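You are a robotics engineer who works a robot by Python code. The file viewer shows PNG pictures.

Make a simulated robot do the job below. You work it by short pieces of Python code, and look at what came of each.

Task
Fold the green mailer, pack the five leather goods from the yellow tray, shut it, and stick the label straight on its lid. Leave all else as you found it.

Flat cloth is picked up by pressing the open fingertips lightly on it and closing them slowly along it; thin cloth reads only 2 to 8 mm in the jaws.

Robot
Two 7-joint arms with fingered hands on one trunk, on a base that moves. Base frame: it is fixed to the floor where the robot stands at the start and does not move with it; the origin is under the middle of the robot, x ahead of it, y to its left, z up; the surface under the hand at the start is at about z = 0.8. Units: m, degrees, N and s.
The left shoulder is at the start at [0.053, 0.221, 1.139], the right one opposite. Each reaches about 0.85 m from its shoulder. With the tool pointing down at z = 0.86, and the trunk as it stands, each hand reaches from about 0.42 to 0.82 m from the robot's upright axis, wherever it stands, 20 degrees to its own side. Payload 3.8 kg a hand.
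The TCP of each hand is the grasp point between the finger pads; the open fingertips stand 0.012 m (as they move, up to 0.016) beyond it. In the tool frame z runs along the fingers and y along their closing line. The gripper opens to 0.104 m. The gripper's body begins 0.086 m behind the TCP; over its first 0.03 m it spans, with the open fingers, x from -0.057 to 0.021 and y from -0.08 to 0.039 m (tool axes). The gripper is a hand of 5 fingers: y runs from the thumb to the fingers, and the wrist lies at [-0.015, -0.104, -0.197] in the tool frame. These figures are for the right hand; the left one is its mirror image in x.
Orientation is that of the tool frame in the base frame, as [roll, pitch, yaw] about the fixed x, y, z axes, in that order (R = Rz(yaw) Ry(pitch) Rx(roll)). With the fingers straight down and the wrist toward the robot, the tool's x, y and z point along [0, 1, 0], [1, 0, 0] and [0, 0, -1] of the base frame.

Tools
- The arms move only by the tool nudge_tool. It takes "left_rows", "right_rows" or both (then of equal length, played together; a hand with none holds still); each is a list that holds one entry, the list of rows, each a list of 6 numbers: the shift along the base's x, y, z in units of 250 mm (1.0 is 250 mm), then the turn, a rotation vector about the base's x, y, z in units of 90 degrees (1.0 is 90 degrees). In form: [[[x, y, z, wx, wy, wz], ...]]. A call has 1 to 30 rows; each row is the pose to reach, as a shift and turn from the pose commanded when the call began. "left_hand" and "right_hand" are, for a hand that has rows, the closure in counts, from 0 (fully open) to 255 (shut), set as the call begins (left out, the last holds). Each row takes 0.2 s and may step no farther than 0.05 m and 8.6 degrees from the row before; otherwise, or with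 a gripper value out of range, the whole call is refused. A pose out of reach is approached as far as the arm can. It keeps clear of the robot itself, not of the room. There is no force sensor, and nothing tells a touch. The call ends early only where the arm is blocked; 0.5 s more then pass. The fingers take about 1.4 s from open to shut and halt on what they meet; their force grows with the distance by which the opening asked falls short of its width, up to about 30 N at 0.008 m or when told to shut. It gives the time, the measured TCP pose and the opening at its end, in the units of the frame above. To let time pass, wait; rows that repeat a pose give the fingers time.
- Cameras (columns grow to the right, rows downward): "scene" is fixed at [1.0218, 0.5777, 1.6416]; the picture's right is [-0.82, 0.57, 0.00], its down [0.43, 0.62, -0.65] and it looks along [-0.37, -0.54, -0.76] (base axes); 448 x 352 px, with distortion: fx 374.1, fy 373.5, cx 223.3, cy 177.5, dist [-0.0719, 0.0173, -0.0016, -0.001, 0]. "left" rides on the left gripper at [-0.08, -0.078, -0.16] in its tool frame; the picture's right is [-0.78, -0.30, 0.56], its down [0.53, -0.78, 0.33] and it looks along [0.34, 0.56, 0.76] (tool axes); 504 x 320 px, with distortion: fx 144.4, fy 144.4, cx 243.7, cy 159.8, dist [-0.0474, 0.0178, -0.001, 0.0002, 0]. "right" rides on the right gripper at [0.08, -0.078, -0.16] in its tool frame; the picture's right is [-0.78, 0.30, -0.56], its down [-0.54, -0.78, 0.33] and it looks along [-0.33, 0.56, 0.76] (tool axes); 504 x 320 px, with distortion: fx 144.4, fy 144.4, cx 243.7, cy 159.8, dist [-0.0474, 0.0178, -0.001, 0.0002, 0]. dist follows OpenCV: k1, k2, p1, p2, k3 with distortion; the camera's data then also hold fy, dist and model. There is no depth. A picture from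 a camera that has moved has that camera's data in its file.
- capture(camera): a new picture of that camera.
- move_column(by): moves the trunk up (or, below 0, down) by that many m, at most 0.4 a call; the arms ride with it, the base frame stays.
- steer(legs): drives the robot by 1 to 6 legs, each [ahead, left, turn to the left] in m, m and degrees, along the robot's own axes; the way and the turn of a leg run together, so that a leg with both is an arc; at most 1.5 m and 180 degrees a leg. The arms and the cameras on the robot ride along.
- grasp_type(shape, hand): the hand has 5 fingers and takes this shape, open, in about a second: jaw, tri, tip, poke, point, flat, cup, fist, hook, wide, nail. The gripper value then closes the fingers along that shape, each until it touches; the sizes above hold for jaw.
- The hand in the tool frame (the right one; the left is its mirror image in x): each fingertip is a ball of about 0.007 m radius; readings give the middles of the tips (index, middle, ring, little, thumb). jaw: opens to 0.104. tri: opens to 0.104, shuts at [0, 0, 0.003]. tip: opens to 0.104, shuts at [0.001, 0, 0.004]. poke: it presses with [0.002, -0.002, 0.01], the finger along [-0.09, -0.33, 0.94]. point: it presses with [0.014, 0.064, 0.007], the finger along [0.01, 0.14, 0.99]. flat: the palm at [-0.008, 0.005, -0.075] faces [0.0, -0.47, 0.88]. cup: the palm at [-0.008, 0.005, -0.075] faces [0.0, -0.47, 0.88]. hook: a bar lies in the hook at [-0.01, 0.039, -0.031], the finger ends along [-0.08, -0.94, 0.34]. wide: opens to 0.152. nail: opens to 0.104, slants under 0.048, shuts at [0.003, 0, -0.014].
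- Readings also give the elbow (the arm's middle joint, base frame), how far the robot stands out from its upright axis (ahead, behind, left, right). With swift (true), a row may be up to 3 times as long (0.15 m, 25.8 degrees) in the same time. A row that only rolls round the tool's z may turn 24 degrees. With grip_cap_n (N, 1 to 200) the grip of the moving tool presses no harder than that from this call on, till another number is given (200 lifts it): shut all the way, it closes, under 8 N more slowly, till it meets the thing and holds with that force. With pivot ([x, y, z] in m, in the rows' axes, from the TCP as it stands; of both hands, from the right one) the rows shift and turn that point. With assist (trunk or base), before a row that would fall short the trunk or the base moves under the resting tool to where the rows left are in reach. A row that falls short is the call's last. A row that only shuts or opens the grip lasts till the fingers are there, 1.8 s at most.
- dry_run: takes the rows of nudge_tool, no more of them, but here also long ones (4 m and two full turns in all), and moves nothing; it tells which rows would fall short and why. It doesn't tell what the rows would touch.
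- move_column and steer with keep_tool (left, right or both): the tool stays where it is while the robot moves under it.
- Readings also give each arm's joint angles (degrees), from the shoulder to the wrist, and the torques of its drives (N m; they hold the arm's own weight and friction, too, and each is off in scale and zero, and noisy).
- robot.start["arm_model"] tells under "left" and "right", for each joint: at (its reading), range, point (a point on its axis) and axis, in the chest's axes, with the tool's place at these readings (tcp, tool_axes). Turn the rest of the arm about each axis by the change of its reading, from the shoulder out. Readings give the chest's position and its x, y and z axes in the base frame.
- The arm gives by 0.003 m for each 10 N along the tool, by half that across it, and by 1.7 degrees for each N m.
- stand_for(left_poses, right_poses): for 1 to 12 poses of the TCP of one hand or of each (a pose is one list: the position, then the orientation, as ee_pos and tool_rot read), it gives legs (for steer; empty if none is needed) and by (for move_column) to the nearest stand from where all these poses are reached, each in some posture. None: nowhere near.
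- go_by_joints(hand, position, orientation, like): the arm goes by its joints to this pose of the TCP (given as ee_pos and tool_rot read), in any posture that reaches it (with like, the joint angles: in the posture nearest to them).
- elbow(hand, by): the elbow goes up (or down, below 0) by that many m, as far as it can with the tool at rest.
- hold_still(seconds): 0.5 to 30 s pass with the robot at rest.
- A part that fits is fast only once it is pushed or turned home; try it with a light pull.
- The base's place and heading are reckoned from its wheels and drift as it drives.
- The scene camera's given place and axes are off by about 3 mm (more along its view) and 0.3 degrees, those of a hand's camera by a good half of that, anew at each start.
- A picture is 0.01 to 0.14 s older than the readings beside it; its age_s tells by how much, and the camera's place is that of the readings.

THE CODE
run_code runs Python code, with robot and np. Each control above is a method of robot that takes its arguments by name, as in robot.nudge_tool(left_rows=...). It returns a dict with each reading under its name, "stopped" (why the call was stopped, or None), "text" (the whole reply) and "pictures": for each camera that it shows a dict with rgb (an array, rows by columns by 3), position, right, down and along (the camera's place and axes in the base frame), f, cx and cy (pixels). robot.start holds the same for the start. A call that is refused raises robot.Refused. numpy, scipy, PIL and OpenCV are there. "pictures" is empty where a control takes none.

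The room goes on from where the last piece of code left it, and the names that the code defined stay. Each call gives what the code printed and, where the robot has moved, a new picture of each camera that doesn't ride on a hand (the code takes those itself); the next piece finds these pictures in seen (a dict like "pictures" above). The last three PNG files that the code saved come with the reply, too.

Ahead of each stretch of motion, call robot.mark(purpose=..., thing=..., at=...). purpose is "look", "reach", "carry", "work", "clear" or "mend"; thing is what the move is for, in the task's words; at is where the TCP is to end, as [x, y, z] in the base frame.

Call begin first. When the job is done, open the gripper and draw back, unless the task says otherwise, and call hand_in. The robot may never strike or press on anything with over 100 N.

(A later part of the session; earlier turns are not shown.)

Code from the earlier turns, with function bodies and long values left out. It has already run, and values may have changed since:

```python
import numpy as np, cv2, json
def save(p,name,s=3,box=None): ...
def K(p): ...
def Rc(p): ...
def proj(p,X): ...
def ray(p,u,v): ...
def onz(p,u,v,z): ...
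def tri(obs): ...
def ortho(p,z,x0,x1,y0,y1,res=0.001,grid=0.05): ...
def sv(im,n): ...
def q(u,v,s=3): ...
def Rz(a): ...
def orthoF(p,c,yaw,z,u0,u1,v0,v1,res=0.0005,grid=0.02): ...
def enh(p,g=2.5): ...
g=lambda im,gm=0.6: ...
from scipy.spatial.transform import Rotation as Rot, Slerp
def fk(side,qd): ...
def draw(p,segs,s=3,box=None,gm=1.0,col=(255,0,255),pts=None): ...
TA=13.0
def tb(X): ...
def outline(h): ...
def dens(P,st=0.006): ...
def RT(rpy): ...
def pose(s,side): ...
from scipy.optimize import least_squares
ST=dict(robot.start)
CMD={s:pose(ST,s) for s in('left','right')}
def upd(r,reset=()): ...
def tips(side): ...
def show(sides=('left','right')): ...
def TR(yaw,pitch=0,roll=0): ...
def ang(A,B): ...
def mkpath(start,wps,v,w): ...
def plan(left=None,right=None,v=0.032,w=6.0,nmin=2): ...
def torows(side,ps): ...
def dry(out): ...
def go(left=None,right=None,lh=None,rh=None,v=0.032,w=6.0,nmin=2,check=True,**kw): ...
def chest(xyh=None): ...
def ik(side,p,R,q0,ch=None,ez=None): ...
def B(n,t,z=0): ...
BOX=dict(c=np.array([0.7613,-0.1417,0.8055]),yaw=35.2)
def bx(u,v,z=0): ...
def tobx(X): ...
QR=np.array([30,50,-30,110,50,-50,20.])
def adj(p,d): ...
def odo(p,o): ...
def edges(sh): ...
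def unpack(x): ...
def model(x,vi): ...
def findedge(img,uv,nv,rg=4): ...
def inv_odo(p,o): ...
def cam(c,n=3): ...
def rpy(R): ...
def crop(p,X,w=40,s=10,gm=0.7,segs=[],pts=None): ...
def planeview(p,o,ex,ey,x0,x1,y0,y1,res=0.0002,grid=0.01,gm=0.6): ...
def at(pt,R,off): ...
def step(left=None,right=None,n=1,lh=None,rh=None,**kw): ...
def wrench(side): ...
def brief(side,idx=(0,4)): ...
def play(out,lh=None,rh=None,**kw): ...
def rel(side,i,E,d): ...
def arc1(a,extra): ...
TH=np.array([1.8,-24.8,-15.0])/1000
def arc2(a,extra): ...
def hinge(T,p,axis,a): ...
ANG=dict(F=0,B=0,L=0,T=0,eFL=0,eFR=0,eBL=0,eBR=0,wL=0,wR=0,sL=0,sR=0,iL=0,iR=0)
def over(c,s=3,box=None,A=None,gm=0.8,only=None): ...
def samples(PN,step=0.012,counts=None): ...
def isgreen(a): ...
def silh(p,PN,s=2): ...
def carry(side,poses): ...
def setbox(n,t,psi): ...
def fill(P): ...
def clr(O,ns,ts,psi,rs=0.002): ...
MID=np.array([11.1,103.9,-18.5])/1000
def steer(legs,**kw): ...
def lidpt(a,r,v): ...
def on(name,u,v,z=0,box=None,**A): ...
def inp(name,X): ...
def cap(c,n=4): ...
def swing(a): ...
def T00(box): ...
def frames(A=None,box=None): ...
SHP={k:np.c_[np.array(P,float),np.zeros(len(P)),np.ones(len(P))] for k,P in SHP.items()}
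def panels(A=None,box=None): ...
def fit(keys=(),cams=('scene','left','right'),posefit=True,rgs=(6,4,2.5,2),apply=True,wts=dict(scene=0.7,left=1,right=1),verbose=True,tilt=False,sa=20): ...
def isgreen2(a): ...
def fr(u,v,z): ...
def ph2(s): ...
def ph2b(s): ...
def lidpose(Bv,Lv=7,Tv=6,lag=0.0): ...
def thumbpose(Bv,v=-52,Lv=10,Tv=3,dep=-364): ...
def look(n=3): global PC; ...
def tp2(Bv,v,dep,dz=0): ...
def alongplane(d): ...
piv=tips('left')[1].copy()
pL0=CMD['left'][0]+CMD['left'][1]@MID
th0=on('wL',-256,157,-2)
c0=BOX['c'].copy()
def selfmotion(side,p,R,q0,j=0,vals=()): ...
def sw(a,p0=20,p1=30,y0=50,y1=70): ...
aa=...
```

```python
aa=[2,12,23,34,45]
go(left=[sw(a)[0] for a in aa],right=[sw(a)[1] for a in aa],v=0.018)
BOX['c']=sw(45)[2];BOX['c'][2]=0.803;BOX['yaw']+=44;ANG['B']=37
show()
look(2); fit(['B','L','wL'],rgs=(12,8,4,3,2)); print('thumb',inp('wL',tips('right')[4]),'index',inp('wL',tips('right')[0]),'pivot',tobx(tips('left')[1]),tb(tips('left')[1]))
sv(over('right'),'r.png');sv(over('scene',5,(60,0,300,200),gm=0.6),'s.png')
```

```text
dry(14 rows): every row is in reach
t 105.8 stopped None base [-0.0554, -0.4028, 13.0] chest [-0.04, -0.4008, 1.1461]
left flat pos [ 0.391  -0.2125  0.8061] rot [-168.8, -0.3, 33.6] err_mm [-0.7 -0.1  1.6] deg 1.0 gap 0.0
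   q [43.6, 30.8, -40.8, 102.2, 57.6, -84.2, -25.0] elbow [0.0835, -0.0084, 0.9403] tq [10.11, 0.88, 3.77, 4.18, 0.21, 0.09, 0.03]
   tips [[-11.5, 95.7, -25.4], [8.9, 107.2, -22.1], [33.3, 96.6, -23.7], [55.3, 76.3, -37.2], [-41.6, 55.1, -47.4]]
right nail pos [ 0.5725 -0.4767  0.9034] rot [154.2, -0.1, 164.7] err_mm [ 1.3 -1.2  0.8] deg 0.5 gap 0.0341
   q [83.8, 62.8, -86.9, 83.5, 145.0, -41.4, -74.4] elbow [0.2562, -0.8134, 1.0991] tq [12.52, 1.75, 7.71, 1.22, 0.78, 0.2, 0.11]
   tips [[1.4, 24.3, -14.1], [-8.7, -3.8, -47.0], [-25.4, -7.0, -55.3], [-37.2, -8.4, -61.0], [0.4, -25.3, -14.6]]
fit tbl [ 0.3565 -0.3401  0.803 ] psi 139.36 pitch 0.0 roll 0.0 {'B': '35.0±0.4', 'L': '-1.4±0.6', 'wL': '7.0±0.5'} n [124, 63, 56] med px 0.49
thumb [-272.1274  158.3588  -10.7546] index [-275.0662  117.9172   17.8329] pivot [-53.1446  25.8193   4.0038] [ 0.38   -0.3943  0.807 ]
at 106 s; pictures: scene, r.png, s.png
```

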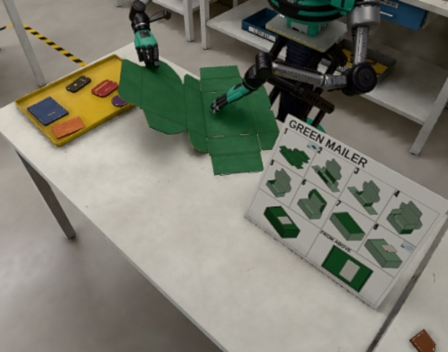

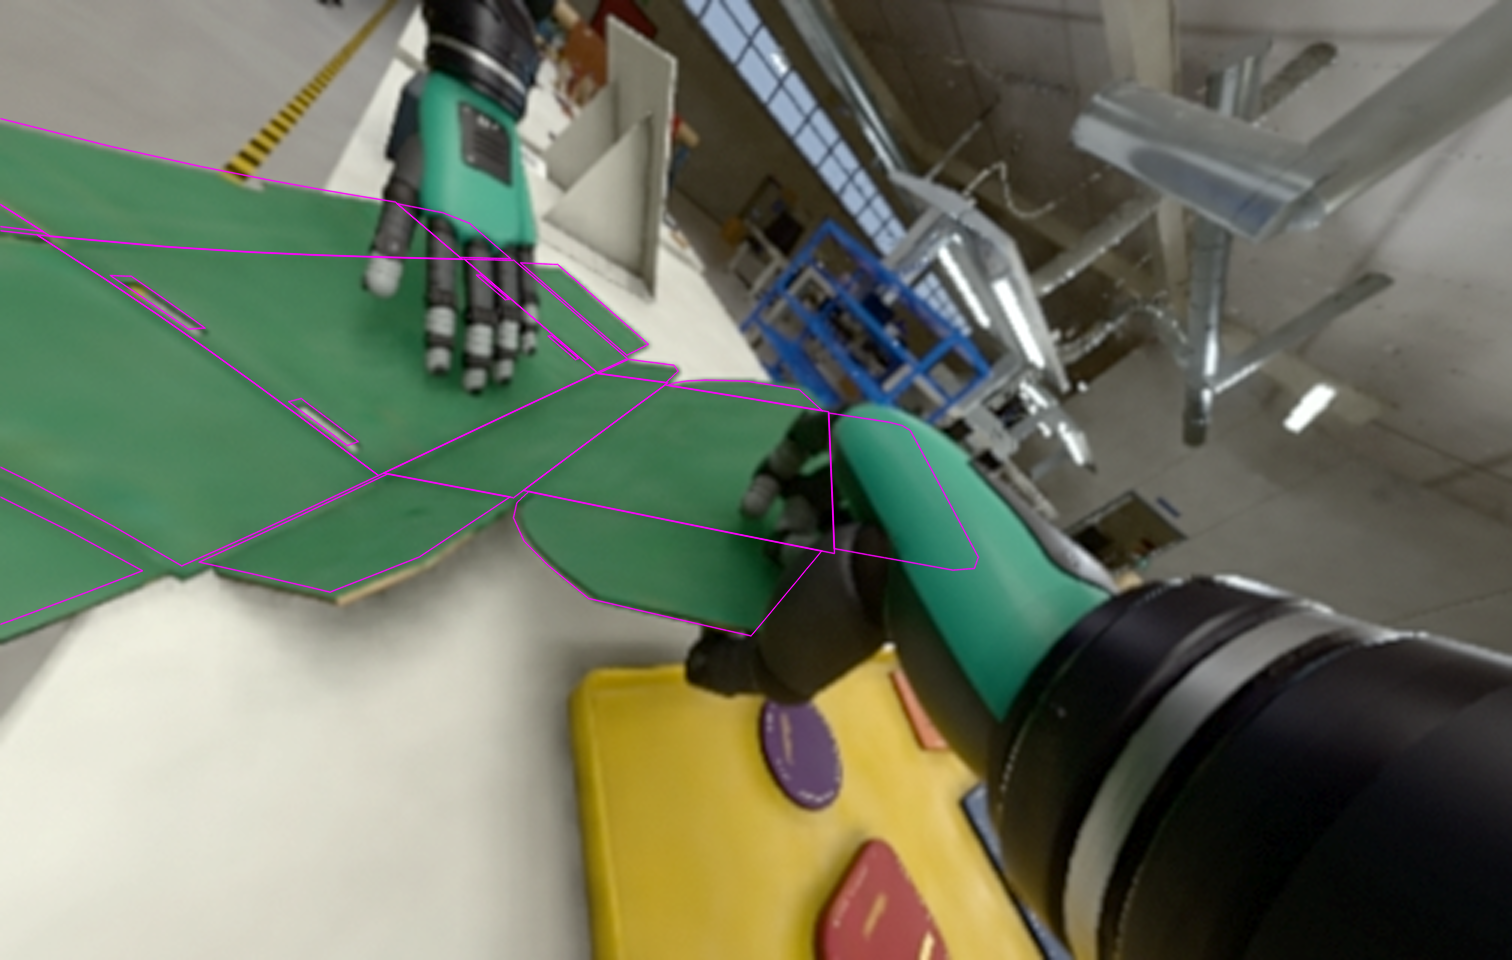

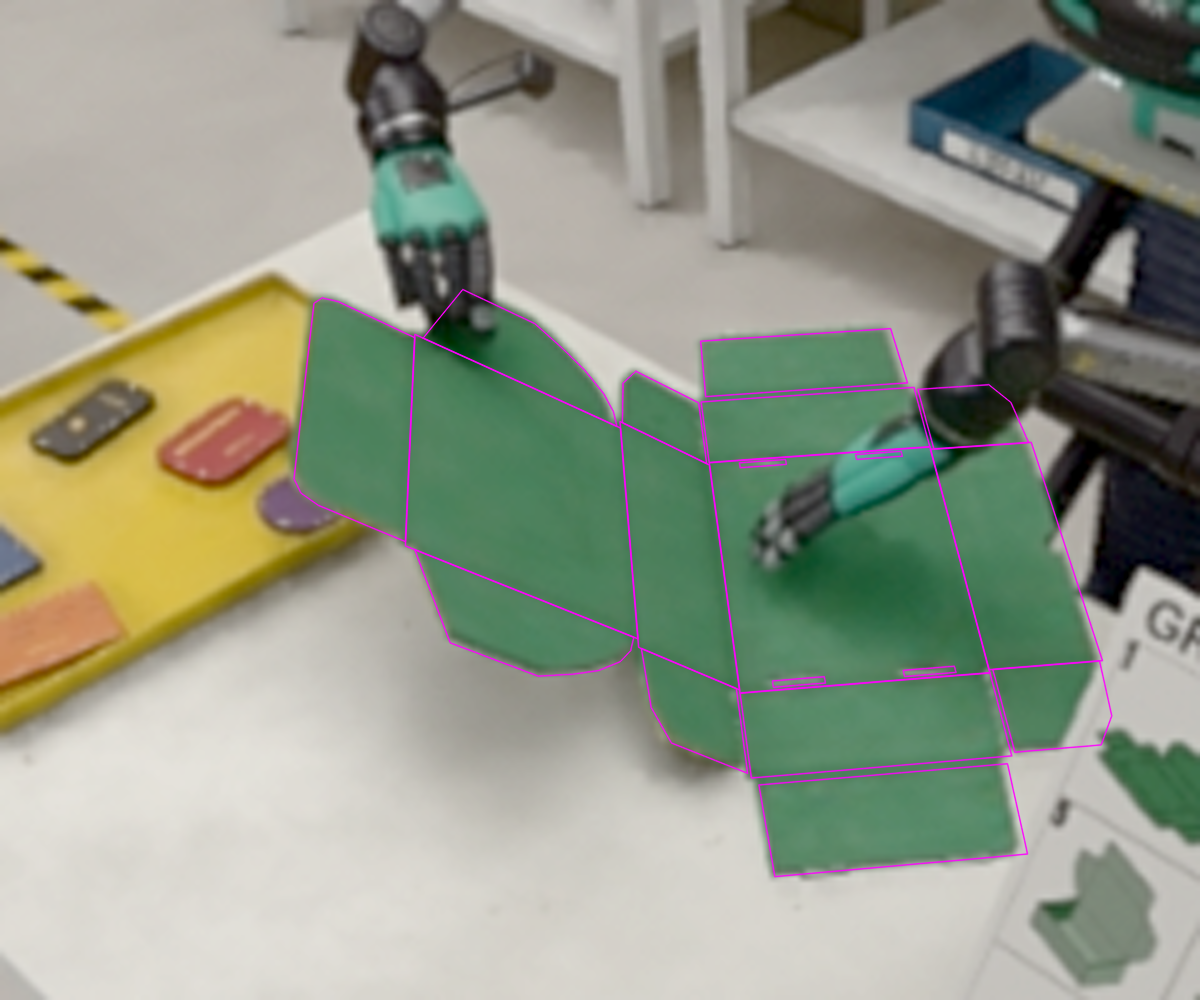

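```python
import inspect
look()
show()
print(BOX, ANG)
```

```text
t 105.8 stopped None base [-0.0554, -0.4028, 13.0] chest [-0.04, -0.4008, 1.1461]
left flat pos [ 0.391  -0.2125  0.8061] rot [-168.8, -0.3, 33.6] err_mm [-0.7 -0.1  1.6] deg 1.0 gap 0.0
   q [43.6, 30.8, -40.8, 102.2, 57.6, -84.2, -25.0] elbow [0.0835, -0.0084, 0.9403] tq [10.11, 0.88, 3.77, 4.18, 0.21, 0.09, 0.03]
   tips [[-11.5, 95.7, -25.4], [8.9, 107.2, -22.1], [33.3, 96.6, -23.7], [55.3, 76.3, -37.2], [-41.6, 55.1, -47.4]]
right nail pos [ 0.5725 -0.4767  0.9034] rot [154.2, -0.1, 164.7] err_mm [ 1.3 -1.2  0.8] deg 0.5 gap 0.0341
   q [83.8, 62.8, -86.9, 83.5, 145.0, -41.4, -74.4] elbow [0.2562, -0.8134, 1.0991] tq [12.52, 1.75, 7.71, 1.22, 0.78, 0.2, 0.11]
   tips [[1.4, 24.3, -14.1], [-8.7, -3.8, -47.0], [-25.4, -7.0, -55.3], [-37.2, -8.4, -61.0], [0.4, -25.3, -14.6]]
{'c': array([ 0.4239, -0.2512,  0.803 ]), 'yaw': np.float64(152.35503177405823), 'pitch': np.float64(0.0), 'roll': np.float64(0.0)} {'F': 0, 'B': np.float64(34.9988060008874), 'L': np.float64(-1.361632513004255), 'T': 1, 'eFL': 0, 'eFR': 0, 'eBL': 0, 'eBR': 0, 'wL': np.float64(7.014215076780669), 'wR': np.float64(-1.1505657743306528), 'sL': 0, 'sR': 0, 'iL': 0, 'iR': 0}
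at 106 s; pictures: none, as the robot has not moved
```

```python
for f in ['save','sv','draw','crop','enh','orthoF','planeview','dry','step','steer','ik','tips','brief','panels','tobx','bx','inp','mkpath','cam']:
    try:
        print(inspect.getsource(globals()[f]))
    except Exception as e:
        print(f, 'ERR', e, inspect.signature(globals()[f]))
from PIL import Image
for c in ['scene','left','right']:
    im=over(c,3)
    print(type(im))
    (im if isinstance(im,Image.Image) else Image.fromarray(im)).save(f'/tmp/v_{c}.png')
```

```text
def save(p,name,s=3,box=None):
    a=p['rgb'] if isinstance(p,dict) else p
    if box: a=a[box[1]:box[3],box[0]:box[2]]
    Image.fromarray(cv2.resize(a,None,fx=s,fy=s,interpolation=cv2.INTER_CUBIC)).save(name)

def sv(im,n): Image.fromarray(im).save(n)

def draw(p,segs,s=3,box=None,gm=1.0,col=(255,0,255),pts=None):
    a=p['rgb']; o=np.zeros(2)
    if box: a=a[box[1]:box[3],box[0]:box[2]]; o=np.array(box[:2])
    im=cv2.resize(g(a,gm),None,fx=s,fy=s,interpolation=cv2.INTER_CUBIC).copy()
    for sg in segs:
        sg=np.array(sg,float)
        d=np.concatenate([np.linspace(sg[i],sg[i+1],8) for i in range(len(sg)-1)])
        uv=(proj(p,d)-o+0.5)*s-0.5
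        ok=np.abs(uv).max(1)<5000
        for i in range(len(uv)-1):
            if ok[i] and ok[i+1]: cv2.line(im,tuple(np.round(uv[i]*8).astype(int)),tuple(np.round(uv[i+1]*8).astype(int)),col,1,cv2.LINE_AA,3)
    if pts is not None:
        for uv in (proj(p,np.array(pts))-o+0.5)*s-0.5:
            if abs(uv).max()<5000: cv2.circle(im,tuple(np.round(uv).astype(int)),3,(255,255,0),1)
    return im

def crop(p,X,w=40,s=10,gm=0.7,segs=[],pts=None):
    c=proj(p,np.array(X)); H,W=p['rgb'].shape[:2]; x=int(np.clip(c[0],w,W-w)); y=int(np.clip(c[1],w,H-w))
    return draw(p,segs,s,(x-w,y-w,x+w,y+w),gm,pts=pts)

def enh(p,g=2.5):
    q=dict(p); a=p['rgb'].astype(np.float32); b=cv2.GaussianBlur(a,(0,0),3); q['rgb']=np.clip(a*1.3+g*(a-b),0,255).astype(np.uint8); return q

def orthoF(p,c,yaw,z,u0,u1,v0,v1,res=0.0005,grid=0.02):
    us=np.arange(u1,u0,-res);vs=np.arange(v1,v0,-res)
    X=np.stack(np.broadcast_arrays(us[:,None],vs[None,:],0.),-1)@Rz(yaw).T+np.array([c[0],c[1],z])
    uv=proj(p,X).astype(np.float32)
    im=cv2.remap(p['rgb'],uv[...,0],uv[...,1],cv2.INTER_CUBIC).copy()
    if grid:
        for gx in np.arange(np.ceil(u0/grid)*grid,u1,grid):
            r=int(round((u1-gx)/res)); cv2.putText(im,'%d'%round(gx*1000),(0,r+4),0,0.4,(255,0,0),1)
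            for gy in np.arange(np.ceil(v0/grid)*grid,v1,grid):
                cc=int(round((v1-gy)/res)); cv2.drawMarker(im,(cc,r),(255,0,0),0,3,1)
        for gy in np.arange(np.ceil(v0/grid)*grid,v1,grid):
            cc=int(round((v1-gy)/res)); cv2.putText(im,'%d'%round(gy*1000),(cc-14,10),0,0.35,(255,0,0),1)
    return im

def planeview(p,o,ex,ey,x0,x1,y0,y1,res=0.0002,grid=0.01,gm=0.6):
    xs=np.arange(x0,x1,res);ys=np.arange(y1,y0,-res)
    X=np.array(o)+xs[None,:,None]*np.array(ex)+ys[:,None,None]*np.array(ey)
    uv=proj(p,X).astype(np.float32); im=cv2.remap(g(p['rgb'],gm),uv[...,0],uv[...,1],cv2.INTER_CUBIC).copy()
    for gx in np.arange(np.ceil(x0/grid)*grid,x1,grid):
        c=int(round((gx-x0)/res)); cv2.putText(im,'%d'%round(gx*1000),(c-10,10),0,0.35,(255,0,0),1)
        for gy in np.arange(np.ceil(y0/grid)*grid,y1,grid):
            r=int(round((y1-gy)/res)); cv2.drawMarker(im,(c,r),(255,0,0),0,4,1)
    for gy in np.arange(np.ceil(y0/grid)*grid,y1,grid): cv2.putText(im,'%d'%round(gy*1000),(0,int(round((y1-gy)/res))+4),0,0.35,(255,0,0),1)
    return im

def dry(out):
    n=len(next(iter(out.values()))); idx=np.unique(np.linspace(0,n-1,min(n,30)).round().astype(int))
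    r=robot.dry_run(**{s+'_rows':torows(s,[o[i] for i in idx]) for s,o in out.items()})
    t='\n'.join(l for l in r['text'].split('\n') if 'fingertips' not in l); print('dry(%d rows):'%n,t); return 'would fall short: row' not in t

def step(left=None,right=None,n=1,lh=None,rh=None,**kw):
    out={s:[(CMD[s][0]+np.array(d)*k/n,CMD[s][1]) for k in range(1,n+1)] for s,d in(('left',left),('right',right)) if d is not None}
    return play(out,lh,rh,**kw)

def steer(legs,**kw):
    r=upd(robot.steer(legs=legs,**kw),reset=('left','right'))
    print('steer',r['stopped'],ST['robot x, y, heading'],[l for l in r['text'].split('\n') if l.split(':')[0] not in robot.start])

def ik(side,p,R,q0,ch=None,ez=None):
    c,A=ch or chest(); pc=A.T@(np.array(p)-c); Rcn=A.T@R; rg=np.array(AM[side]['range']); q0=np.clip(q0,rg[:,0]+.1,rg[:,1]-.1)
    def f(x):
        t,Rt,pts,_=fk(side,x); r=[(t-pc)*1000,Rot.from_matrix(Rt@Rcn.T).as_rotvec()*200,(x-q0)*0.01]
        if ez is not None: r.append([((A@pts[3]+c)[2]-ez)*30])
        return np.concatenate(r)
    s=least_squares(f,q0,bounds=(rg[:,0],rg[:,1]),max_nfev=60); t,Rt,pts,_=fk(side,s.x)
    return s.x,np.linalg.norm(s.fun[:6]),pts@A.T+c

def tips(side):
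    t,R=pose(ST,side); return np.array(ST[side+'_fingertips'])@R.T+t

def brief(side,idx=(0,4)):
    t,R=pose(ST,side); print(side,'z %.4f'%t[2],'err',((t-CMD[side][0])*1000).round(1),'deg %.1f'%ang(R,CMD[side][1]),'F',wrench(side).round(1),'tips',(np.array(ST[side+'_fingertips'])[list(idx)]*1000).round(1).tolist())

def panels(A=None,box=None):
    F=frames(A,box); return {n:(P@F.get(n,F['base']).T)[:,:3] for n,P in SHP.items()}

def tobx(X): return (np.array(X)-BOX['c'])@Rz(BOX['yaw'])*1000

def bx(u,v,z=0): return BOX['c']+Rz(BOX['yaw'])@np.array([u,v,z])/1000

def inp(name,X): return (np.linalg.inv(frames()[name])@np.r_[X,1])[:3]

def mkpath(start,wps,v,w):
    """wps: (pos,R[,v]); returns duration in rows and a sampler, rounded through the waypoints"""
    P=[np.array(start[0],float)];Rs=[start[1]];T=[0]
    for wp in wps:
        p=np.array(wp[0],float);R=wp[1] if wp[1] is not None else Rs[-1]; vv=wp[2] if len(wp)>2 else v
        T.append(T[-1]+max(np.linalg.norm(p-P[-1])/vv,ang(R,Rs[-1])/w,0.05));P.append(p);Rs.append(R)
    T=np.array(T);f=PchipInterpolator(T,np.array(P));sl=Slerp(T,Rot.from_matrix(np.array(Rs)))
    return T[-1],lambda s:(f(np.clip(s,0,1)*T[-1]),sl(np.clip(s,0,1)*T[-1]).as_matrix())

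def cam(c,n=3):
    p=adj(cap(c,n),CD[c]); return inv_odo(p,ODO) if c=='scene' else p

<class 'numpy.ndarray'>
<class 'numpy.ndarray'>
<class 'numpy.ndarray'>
at 106 s; pictures: v_scene.png, v_left.png, v_right.png
```

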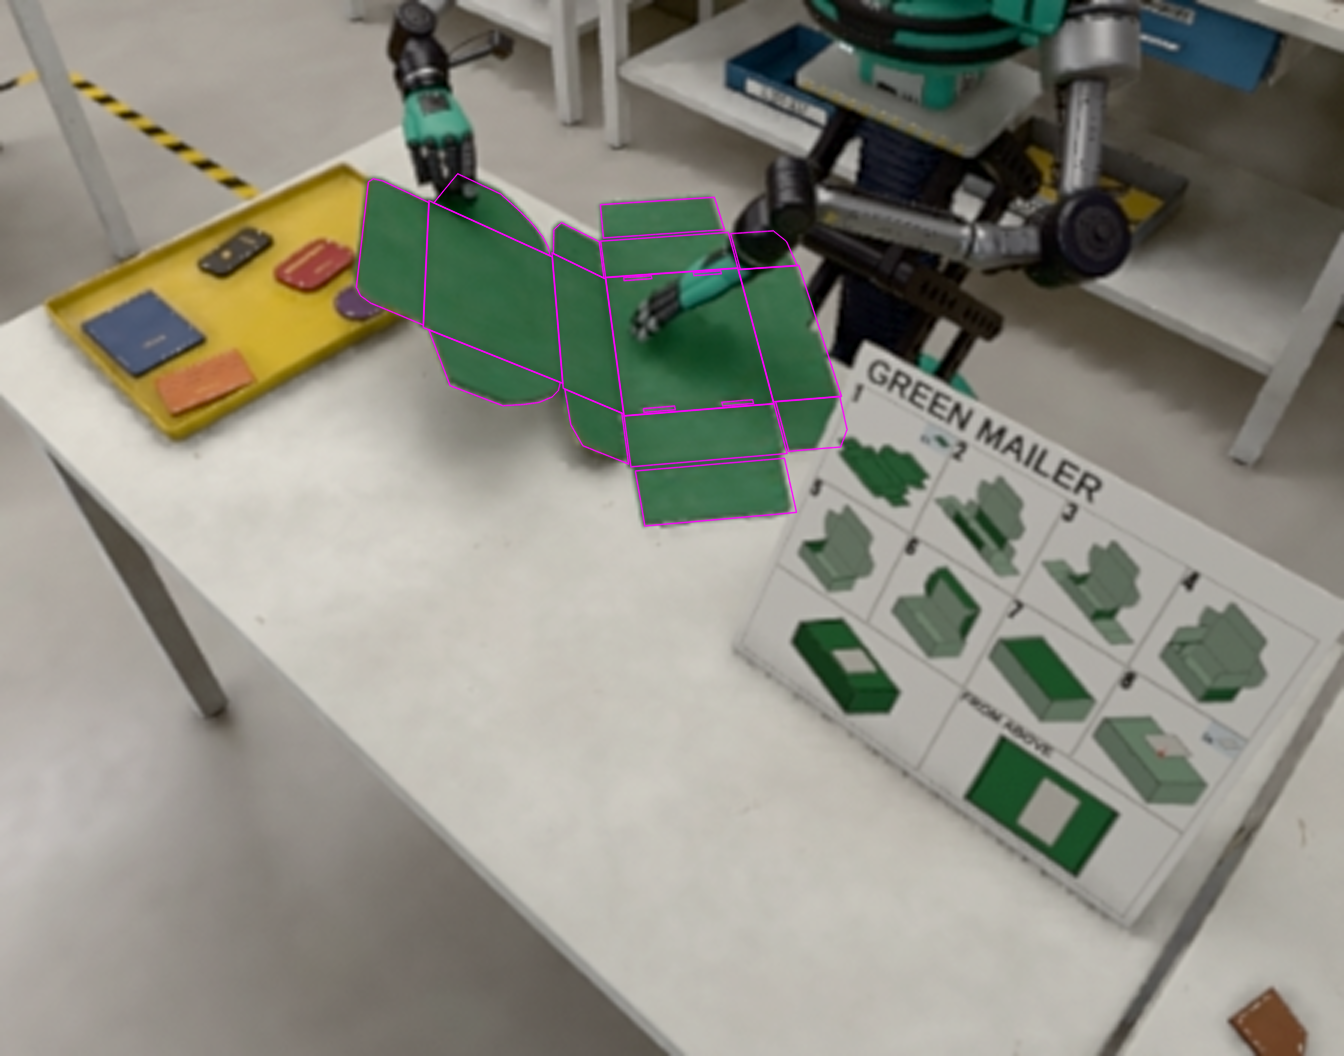

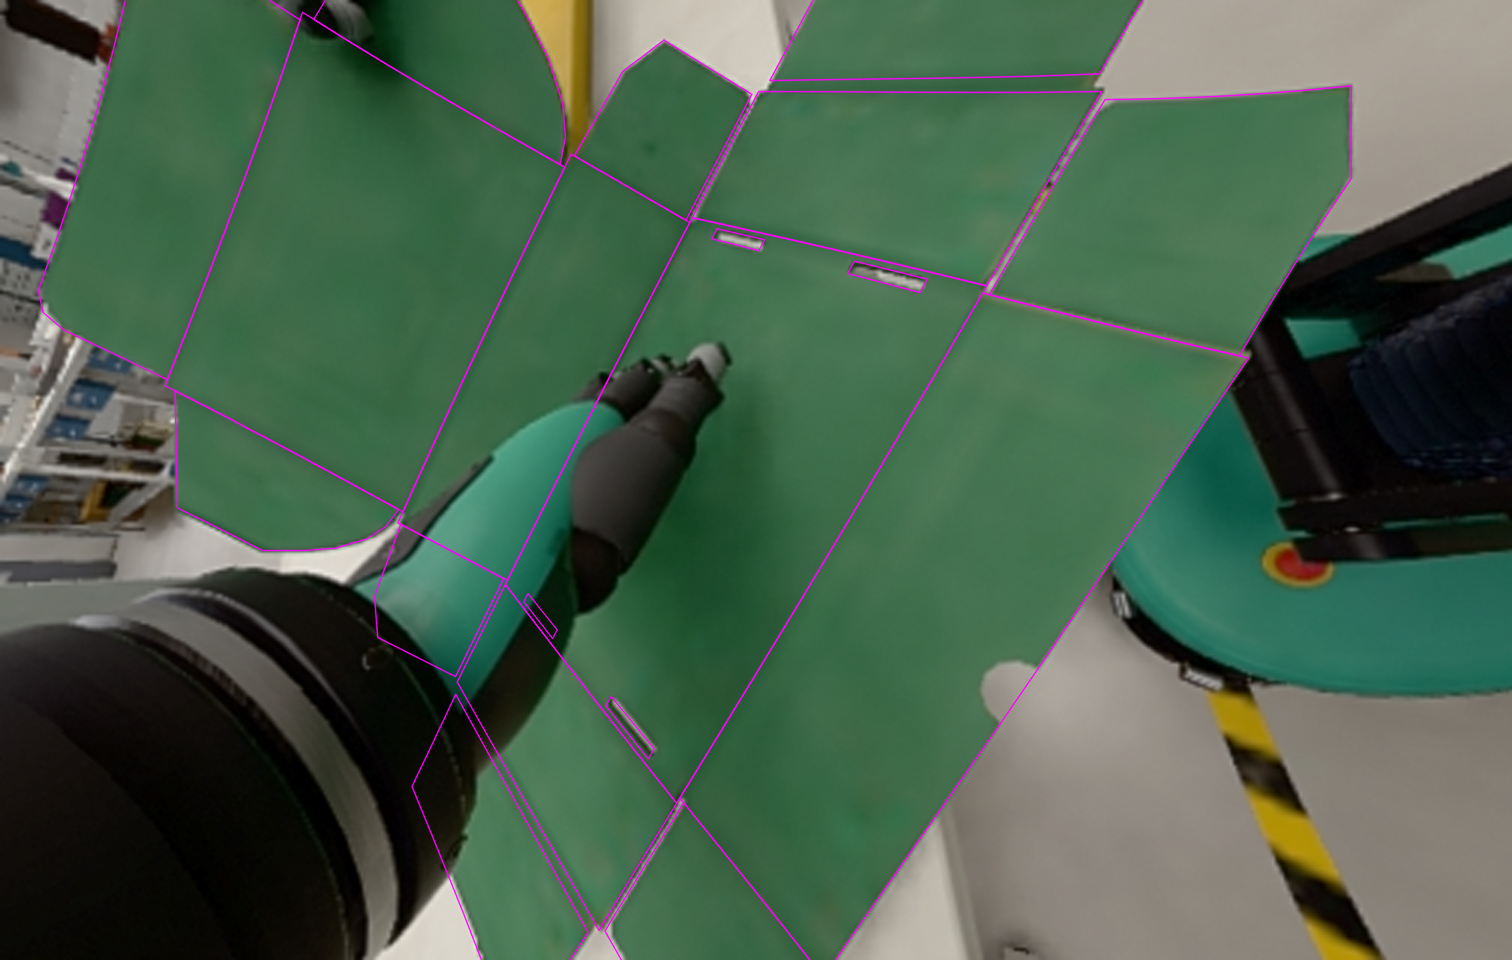

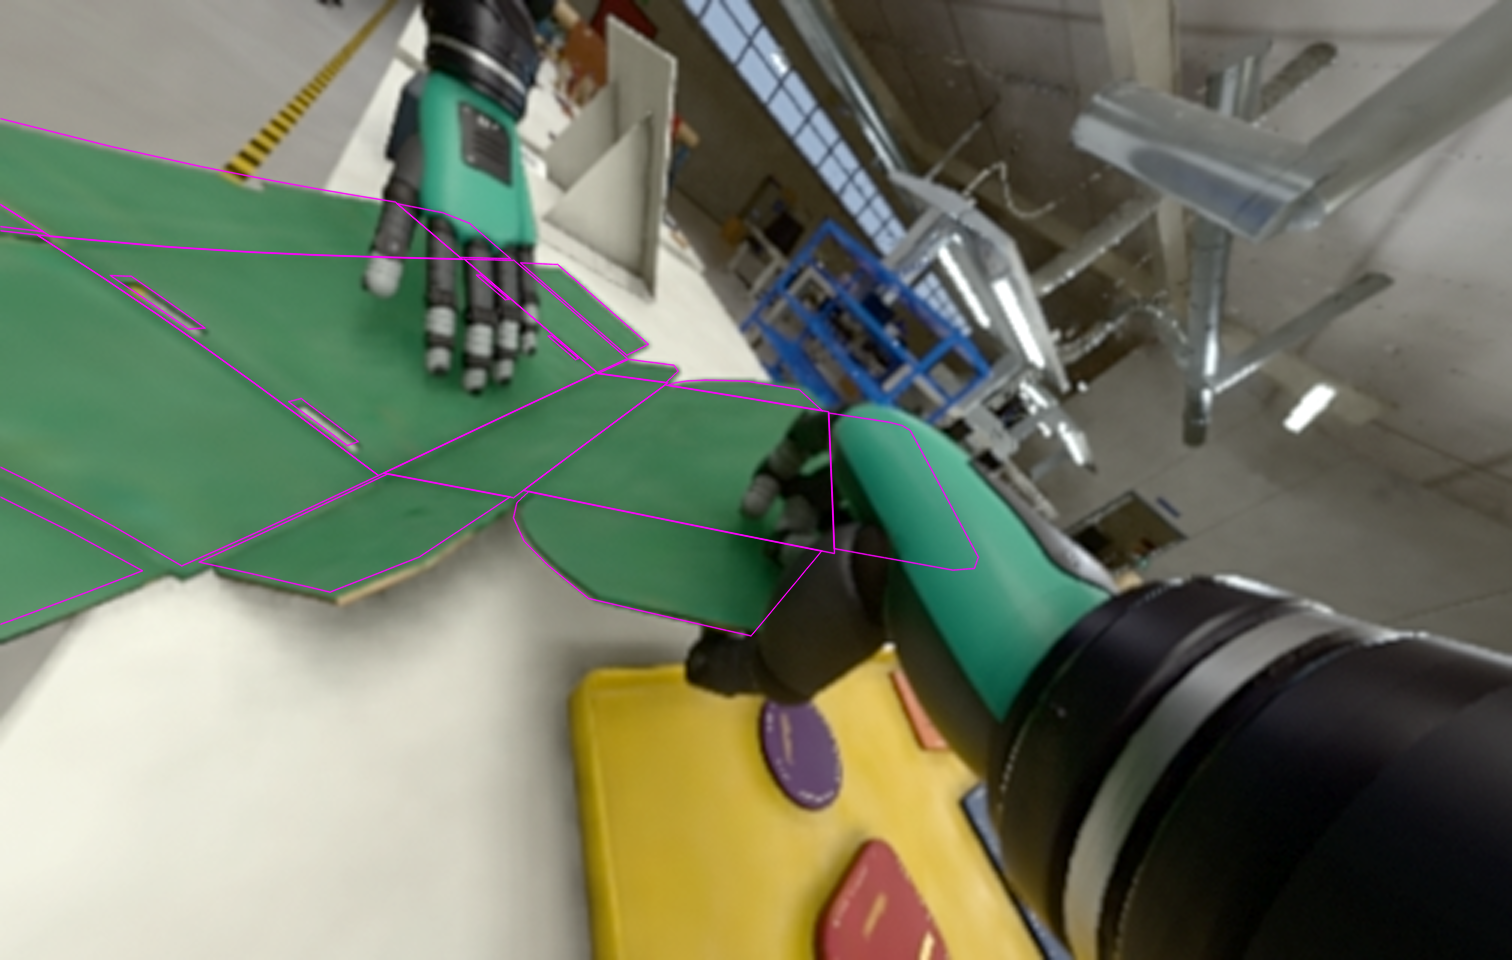

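```python
P0_=CMD['left'][0]+CMD['left'][1]@MID; T0_=CMD['right'][0]+CMD['right'][1]@TH
print(tb(P0_),tb(T0_),inp('wL',tips('right')[4]), tobx(tips('left')[1]))
c0_=BOX['c'].copy(); ud=Rz(BOX['yaw'])@np.array([np.cos(np.radians(35)),0,-np.sin(np.radians(35))])
def sw2(a):
    k=min(1,a/16.); d=B(-0.002*k,-0.024*k); f=a/40.
    return at(P0_+d,TR(TA-69.9-8*f,-12),MID),at(P0_+d+Rz(a)@(T0_-P0_+ud*0.008*k),TR(TA+61.25+10*f,25.6+4.4*f),TH),P0_+d+Rz(a)@(c0_-P0_)
for a in (0,8,16,24,32,40):
    c=sw2(a)[2]; print(a,tb(c),tb(c+Rz(BOX['yaw']+a)@[0.077,-0.284,0]),tb(c+Rz(BOX['yaw']+a)@[-0.077,0.284,0]))
robot.mark(purpose='carry',thing='green mailer',at=sw2(40)[1][0].tolist())
W=[sw2(a) for a in (4,8,12,16)]
go(left=[w[0] for w in W],right=[w[1] for w in W],v=0.016)
BOX['c']=W[-1][2].copy(); BOX['c'][2]=0.803; BOX['yaw']+=16
look(); fit(['B','wL'],rgs=(10,6,4,2.5,2)); brief('left',(1,)); brief('right')
print(inp('wL',tips('right')[4]), tobx(tips('left')[1]), tb(bx(77,-284)), tb(bx(-77,284)))
for c in ['scene','left','right']: sv(over(c,2),f'/tmp/v_{c}.png')
```

```text
[ 0.3806 -0.3903  0.801 ] [ 0.4342 -0.6162  0.9054] [-272.1274  158.3588  -10.7546] [-53.1446  25.8193   4.0038]
0 [ 0.3565 -0.3401  0.803 ] [ 0.4831 -0.0745  0.803 ] [ 0.2299 -0.6058  0.803 ]
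8 [ 0.3488 -0.356   0.803 ] [ 0.4371 -0.0753  0.803 ] [ 0.2604 -0.6366  0.803 ]
16 [ 0.3416 -0.3727  0.803 ] [ 0.39   -0.0825  0.803 ] [ 0.2932 -0.6629  0.803 ]
24 [ 0.3362 -0.3783  0.803 ] [ 0.3437 -0.0841  0.803 ] [ 0.3286 -0.6724  0.803 ]
32 [ 0.3316 -0.3845  0.803 ] [ 0.2981 -0.0922  0.803 ] [ 0.365  -0.6769  0.803 ]
40 [ 0.3279 -0.3913  0.803 ] [ 0.2541 -0.1065  0.803 ] [ 0.4017 -0.6762  0.803 ]
dry(5 rows): every row is in reach
fit tbl [ 0.3507 -0.3572  0.803 ] psi 150.85 pitch 0.0 roll 0.0 {'B': '34.0±0.0', 'wL': '4.7±0.4'} n [110, 72, 52] med px 0.32
left z 0.8083 err [0.6 0.8 3.8] deg 1.7 F [-4.3  3.9 20.2] tips [[11.7, 106.4, -20.2]]
right z 0.9010 err [-0.4 -1.6  2.1] deg 0.6 F [-1.4 -4.3 22.8] tips [[1.4, 24.3, -14.1], [1.7, -24.7, -15.0]]
[-272.2858  159.1096   -8.8885] [-55.7553  35.8396   5.8331] [ 0.4218 -0.0716  0.803 ] [ 0.2797 -0.6427  0.803 ]
at 107 s; pictures: scene, v_scene.png, v_left.png, v_right.png
```

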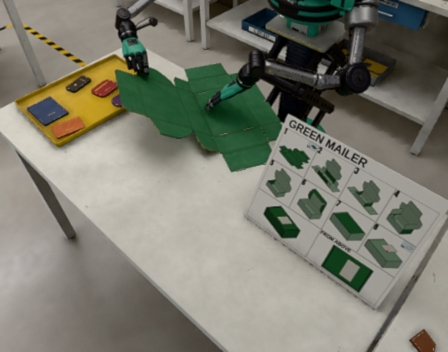

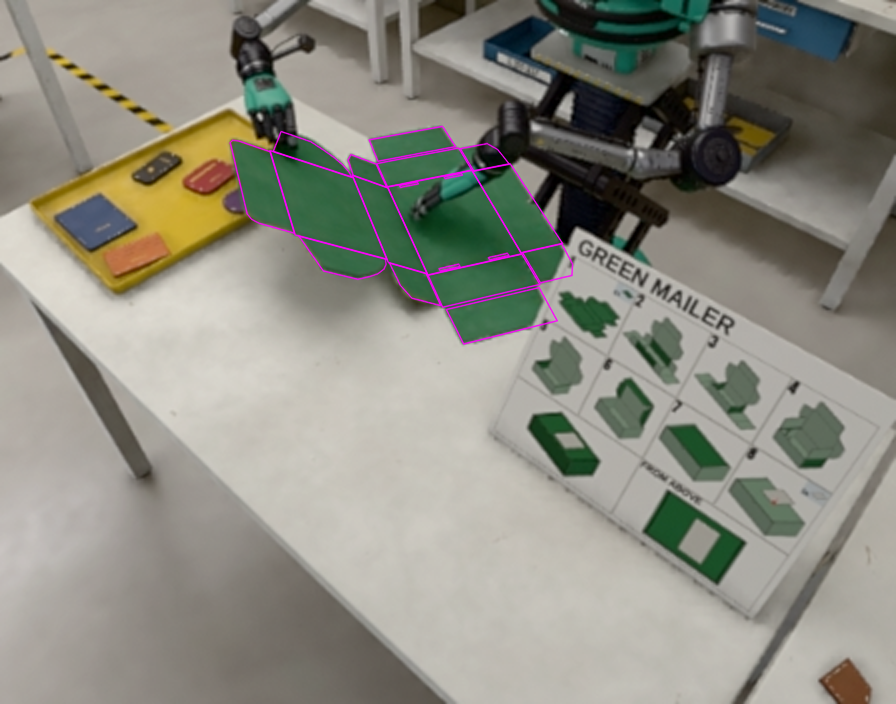

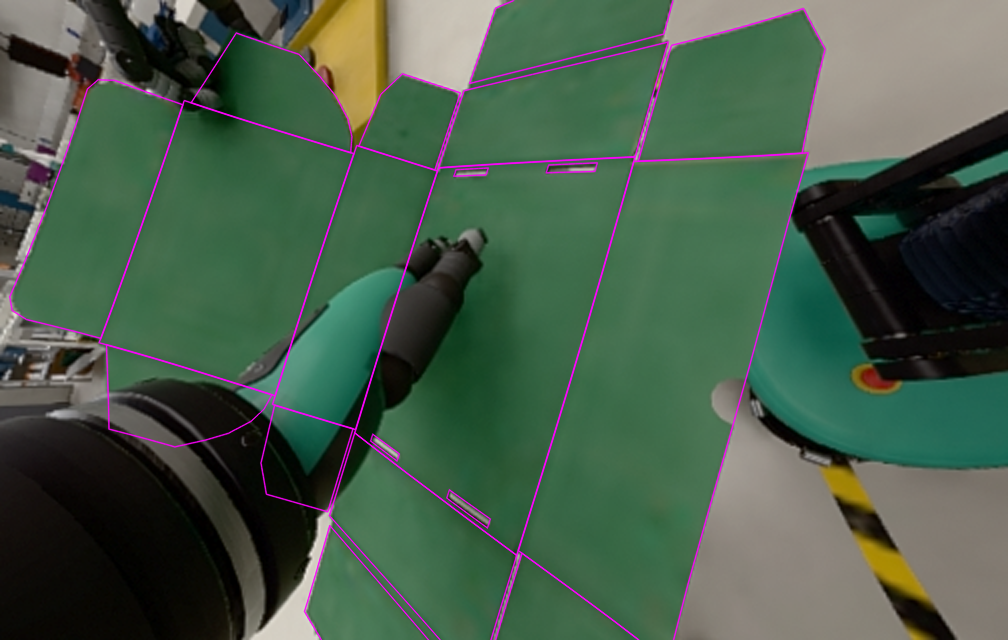

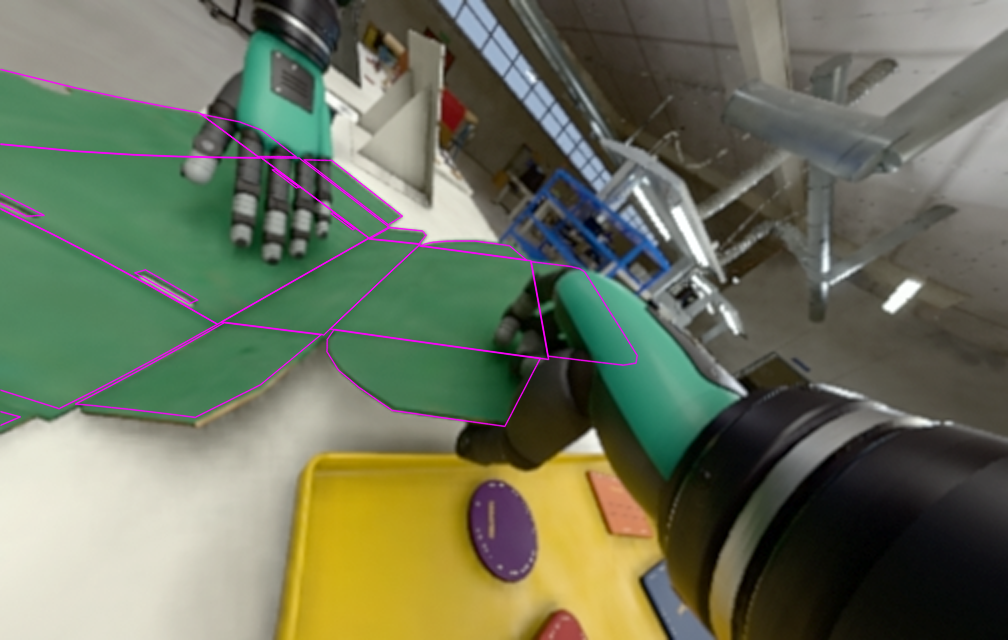

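```python
P0_=CMD['left'][0]+CMD['left'][1]@MID; T0_=CMD['right'][0]+CMD['right'][1]@TH
c0_=BOX['c'].copy(); ud=Rz(BOX['yaw'])@np.array([np.cos(np.radians(35)),0,-np.sin(np.radians(35))])
def sw3(a):
    f=a/30.; d=B(-0.008*f,-0.006*f)
    return at(P0_+d,TR(TA-73.1-7*f,-12),MID),at(P0_+d+Rz(a)@(T0_-P0_+ud*0.008*f),TR(TA+65.25+9*f,27.4+3*f),TH),P0_+d+Rz(a)@(c0_-P0_)
W=[sw3(a) for a in (6,12,18,24,30)]
go(left=[w[0] for w in W],right=[w[1] for w in W],v=0.02)
BOX['c']=W[-1][2].copy(); BOX['c'][2]=0.803; BOX['yaw']+=27
look(); fit(['B','wL'],rgs=(10,6,4,2.5,2)); brief('left',(1,)); brief('right')
print(inp('wL',tips('right')[4]), tobx(tips('left')[1]), tb(bx(77,-284)), tb(bx(-77,284)), ST['right_joint_angles'] if 'right_joint_angles' in ST else list(ST.keys()))
for c in ['scene','left','right']: sv(over(c,2),f'/tmp/v_{c}.png')
```

```text
dry(7 rows): right hand would fall short: row 6, 7 (row 6: the arm is stretched; short by 0.014 m and 1.0 degrees; the last pose is in reach with the trunk moved by -0.15 m; with assist the robot looks for a place from which the rows are in reach)
Traceback (most recent call last):
  File "code69", line 7, in <module>
    go(left=[w[0] for w in W],right=[w[1] for w in W],v=0.02)
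    ~~^^^^^^^^^^^^^^^^^^^^^^^^^^^^^^^^^^^^^^^^^^^^^^^^^^^^^^^
  File "code10", line 66, in go
    if check and not dry(out): raise RuntimeError('would fall short')
                               ^^^^^^^^^^^^^^^^^^^^^^^^^^^^^^^^^^^^^^
RuntimeError: would fall short
at 107 s; pictures: scene
```

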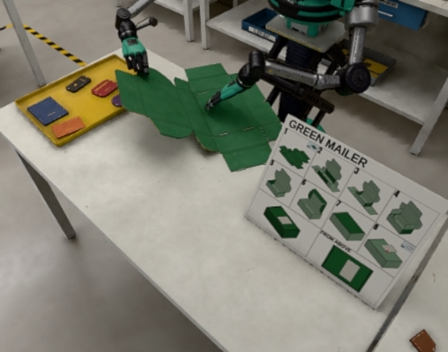

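```python
def sw3(a,dy=-3,dp=5):
    f=a/30.; d=B(-0.008*f,-0.006*f)
    return at(P0_+d,TR(TA-73.1-7*f,-12),MID),at(P0_+d+Rz(a)@(T0_-P0_+ud*0.010*f),TR(TA+65.25+dy*f,27.4+dp*f),TH),P0_+d+Rz(a)@(c0_-P0_)
for dy,dp in((0,3),(-3,5),(-6,5)):
    W=[sw3(a,dy,dp) for a in (6,12,18,24,30)]
    out=plan(left=[w[0] for w in W],right=[w[1] for w in W],v=0.02)
    if dry(out): break
else: raise RuntimeError
print(dy,dp)
play(out)
BOX['c']=W[-1][2].copy(); BOX['c'][2]=0.803; BOX['yaw']+=27
look(); fit(['B','wL'],rgs=(10,6,4,2.5,2)); brief('left',(1,)); brief('right')
print(inp('wL',tips('right')[4]), tobx(tips('left')[1]), tb(bx(77,-284)), tb(bx(-77,284)), list(ST.keys()))
for c in ['scene','left','right']: sv(over(c,2),f'/tmp/v_{c}.png')
```

```text
dry(7 rows): every row is in reach
0 3
fit tbl [ 0.3135 -0.3657  0.803 ] psi 175.59 pitch 0.0 roll 0.0 {'B': '29.8±0.1', 'wL': '13.6±0.5'} n [83, 60, 41] med px 0.36
left z 0.8082 err [-0.8  0.5  3.7] deg 1.6 F [ 0.4  3.5 18.5] tips [[10.3, 105.5, -18.9]]
right z 0.8967 err [ 0.4 -2.5  2. ] deg 0.4 F [-1.  -0.9 23.4] tips [[1.4, 24.3, -14.1], [-0.2, -25.1, -15.3]]
[-280.5068  156.4657  -12.6958] [-60.049   51.2185   4.6296] [ 0.2586 -0.0767  0.803 ] [ 0.3685 -0.6548  0.803 ] ['stopped', 'text', 't', 'left_ee_pos', 'left_tool_rot', 'left_finger_gap', 'left_shape', 'left_fingertips', 'left_joint angles', 'left_joint torques', 'left_elbow', 'right_ee_pos', 'right_tool_rot', 'right_finger_gap', 'right_shape', 'right_fingertips', 'right_joint angles', 'right_joint torques', 'right_elbow', 'trunk travel left (down, up)', 'robot x, y, heading', 'stands out', 'chest position', 'chest axes', 'pictures', 'arm_model', "right joints allow a turn about the tool's z of", "left joints allow a turn about the tool's z of", 'taken']
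at 109 s; pictures: scene, v_scene.png, v_left.png, v_right.png
```

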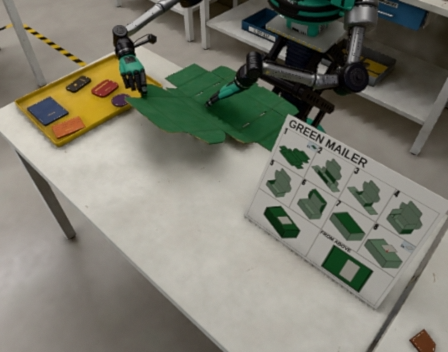

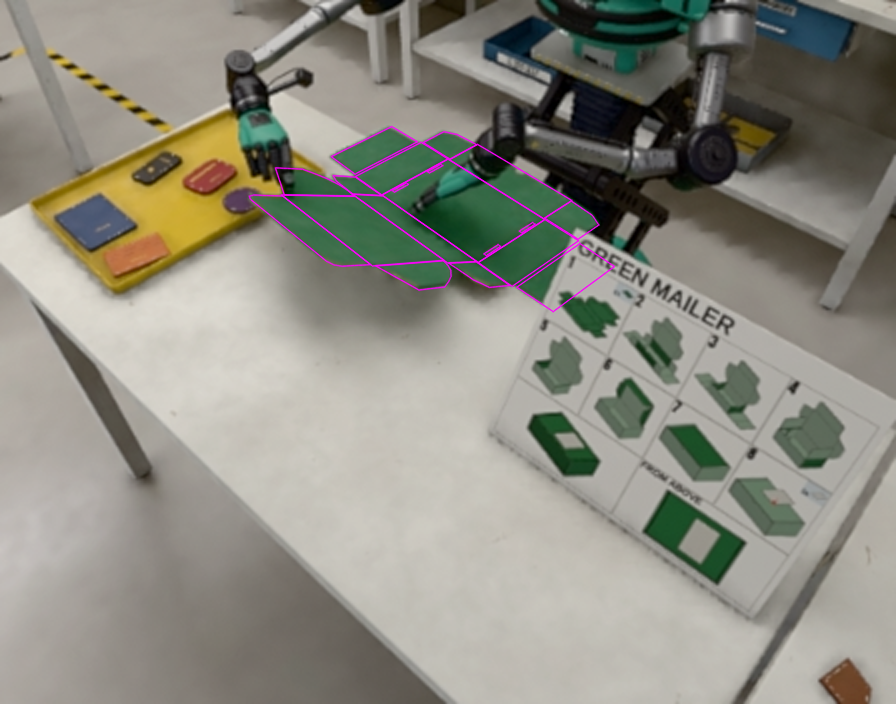

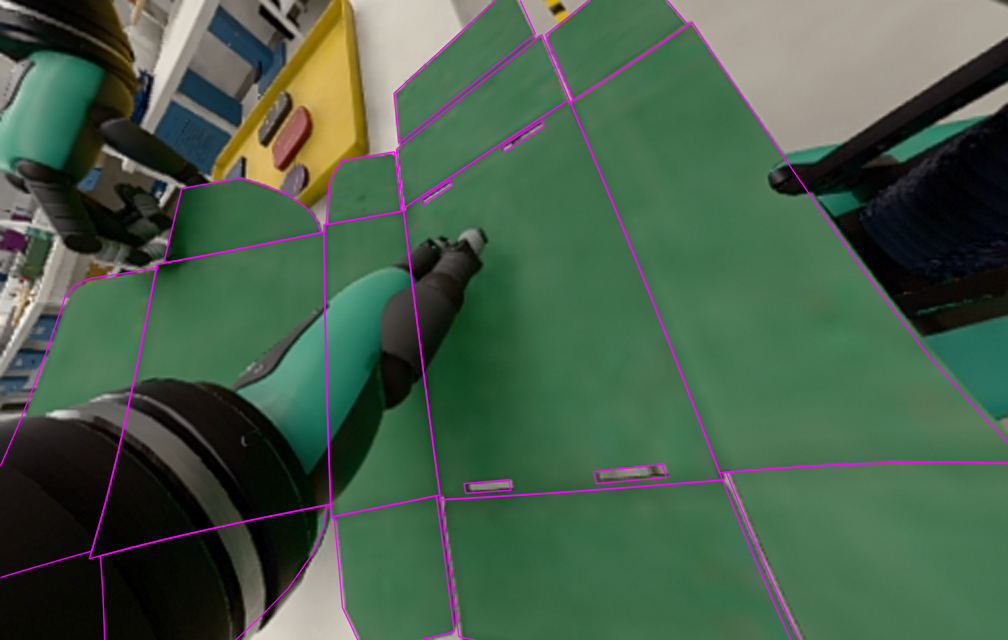

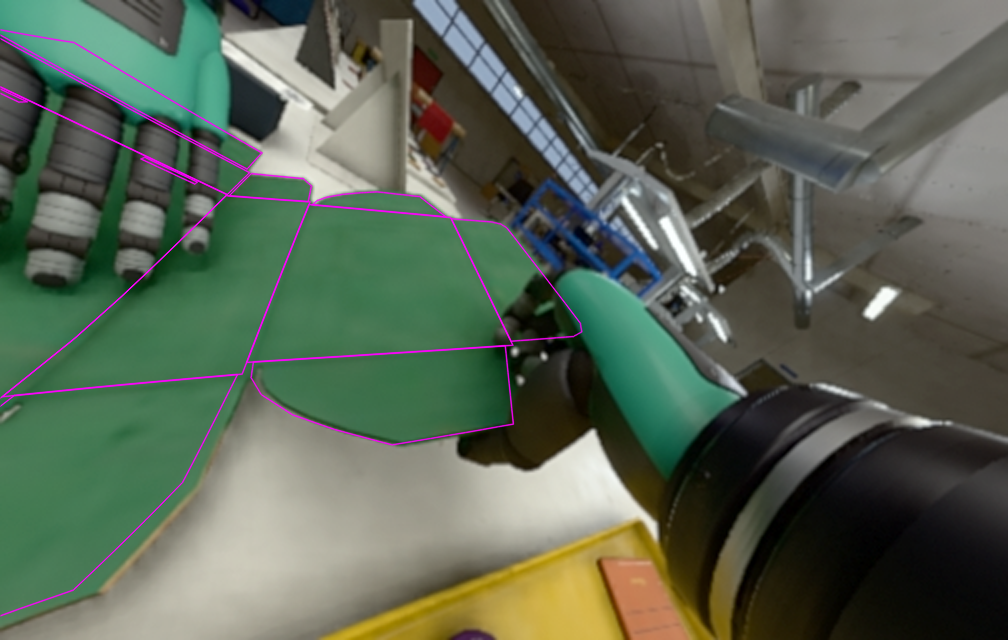

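```python
U=Rz(BOX['yaw'])[:,0]; V=Rz(BOX['yaw'])[:,1]; Z=np.array([0,0,1.])
MIDR=MID*[-1,1,1]
FLAT=dict(tips=np.array([[11.5,95.7,-25.4],[-11,104,-18.5],[-33,96.6,-23.7],[-55,76,-37],[41.6,55,-47]])/1000,
          base=np.array([[9,22,-72],[-10,25,-70],[-28,22,-72],[-44,15,-78],[18,-25,-100]])/1000)
def spheres(side,p,R,H=FLAT):
    m=np.array([1 if side=='right' else -1,1,1]); S=[];r=[]
    for i,(a,b) in enumerate(zip(H['base'],H['tips'])):
        for k in np.linspace(0,1,8): S.append((a+(b-a)*k)*m); r.append(((0.015 if i==4 else 0.0105)*(1-k)+0.0072*k))
    return np.array(S)@R.T+p,np.array(r)
def polyd(X,P):
    n=np.cross(P-P.mean(0),np.roll(P,-1,0)-P.mean(0)).sum(0); n/=np.linalg.norm(n); h=(X-P[0])@n; Q=X-h[:,None]*n
    E=np.roll(P,-1,0)-P; ins=(np.einsum('ijk,k->ij',np.cross(E[None],Q[:,None]-P[None]),n)>=-1e-12).all(1)
    s=np.clip(((X[:,None]-P[None])*E[None]).sum(-1)/((E*E).sum(-1)+1e-12),0,1); d=np.linalg.norm(X[:,None]-P[None]-s[...,None]*E[None],axis=-1).min(1)
    return np.where(ins,np.abs(h),d)
def gaps(side,pr,A=None,H=FLAT,lim=6,skip=()):
    X,r=spheres(side,pr[0],pr[1],H); o={}
    for n,P in panels({**ANG,**(A or {})}).items():
        if n in skip or n.startswith('slot'): continue
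        d=(polyd(X,P)-r)*1000; i=d.argmin()
        if d[i]<lim: o[n]='%.0f@%s%d'%(d[i],'imrlt'[i//8],i%8)
    T=np.array([tb(x) for x in X]); d=np.where(T[:,0]>0.265,(X[:,2]-0.8013-r)*1000,99); i=d.argmin()
    if d[i]<lim: o['table']='%.0f@%s%d'%(d[i],'imrlt'[i//8],i%8)
    d=(np.linalg.norm(np.c_[np.maximum(0.42-T[:,0],0),np.maximum(T[:,1]+0.606,0),np.maximum(T[:,2]-0.83,0)],axis=1)-r)*1000; i=d.argmin()
    if d[i]<lim: o['tray']='%.0f@%s%d'%(d[i],'imrlt'[i//8],i%8)
    return o
print(list(SHP))
def earpt(th,r,u,m=1,d=8.5,wall='B',**A):
    t=np.radians(th); return on(wall,u,m*(121+r*np.cos(t)+d*np.sin(t)),r*np.sin(t)-d*np.cos(t),**A)
ANG['B']=33; ANG['wL']=3
for th,r,rl in((-5,90,0),(-5,70,0),(10,66,3),(30,62,8),(60,55,15),(90,52,20),(120,52,20),(150,52,20),(165,52,20)):
    pr=at(earpt(th,r,-126),TR(TA+68,-10,rl),MIDR); print(th,r,tb(earpt(th,r,-126)),gaps('right',pr,dict(eBL=max(th,0))))
pl=at(bx(-57,-30,-2),TR(TA-85,-12),MID); print(gaps('left',pl,lim=12), gaps('left',pl,dict(F=150),lim=12))
```

```text
['base', 'F', 'B', 'L', 'T', 'eFL', 'eBL', 'wL', 'sL', 'iL', 'slotL1', 'slotL-1', 'eFR', 'eBR', 'wR', 'sR', 'iR', 'slotR1', 'slotR-1']
-5 90 [ 0.4248 -0.5849  0.8133] {'eBL': '5@i7', 'table': '5@m7', 'tray': '-8@r6'}
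-5 70 [ 0.4254 -0.5649  0.8147] {'eBL': '-2@m6', 'tray': '1@l7'}
10 66 [ 0.416  -0.5617  0.8296] {'eBL': '-7@m6'}
30 62 [ 0.4055 -0.5523  0.8468] {'eBL': '-2@m6'}
60 55 [ 0.3965 -0.5285  0.8633] {'eBL': '-5@i7'}
90 52 [ 0.3939 -0.5018  0.8706] {'eBL': '1@m7'}
120 52 [ 0.3974 -0.4749  0.8683] {'eBL': '1@m7'}
150 52 [ 0.4078 -0.4535  0.8549] {'eBL': '-3@r7'}
165 52 [ 0.4147 -0.4467  0.8451] {'B': '0@l7', 'L': '-1@l7', 'eBL': '-7@r7', 'wL': '-1@l7'}
{'base': '-5@m7', 'B': '-1@r7', 'table': '-8@m7'} {'base': '-5@m7', 'F': '7@t7', 'B': '-1@r7', 'table': '-8@m7'}
at 109 s; pictures: none, as the robot has not moved
```

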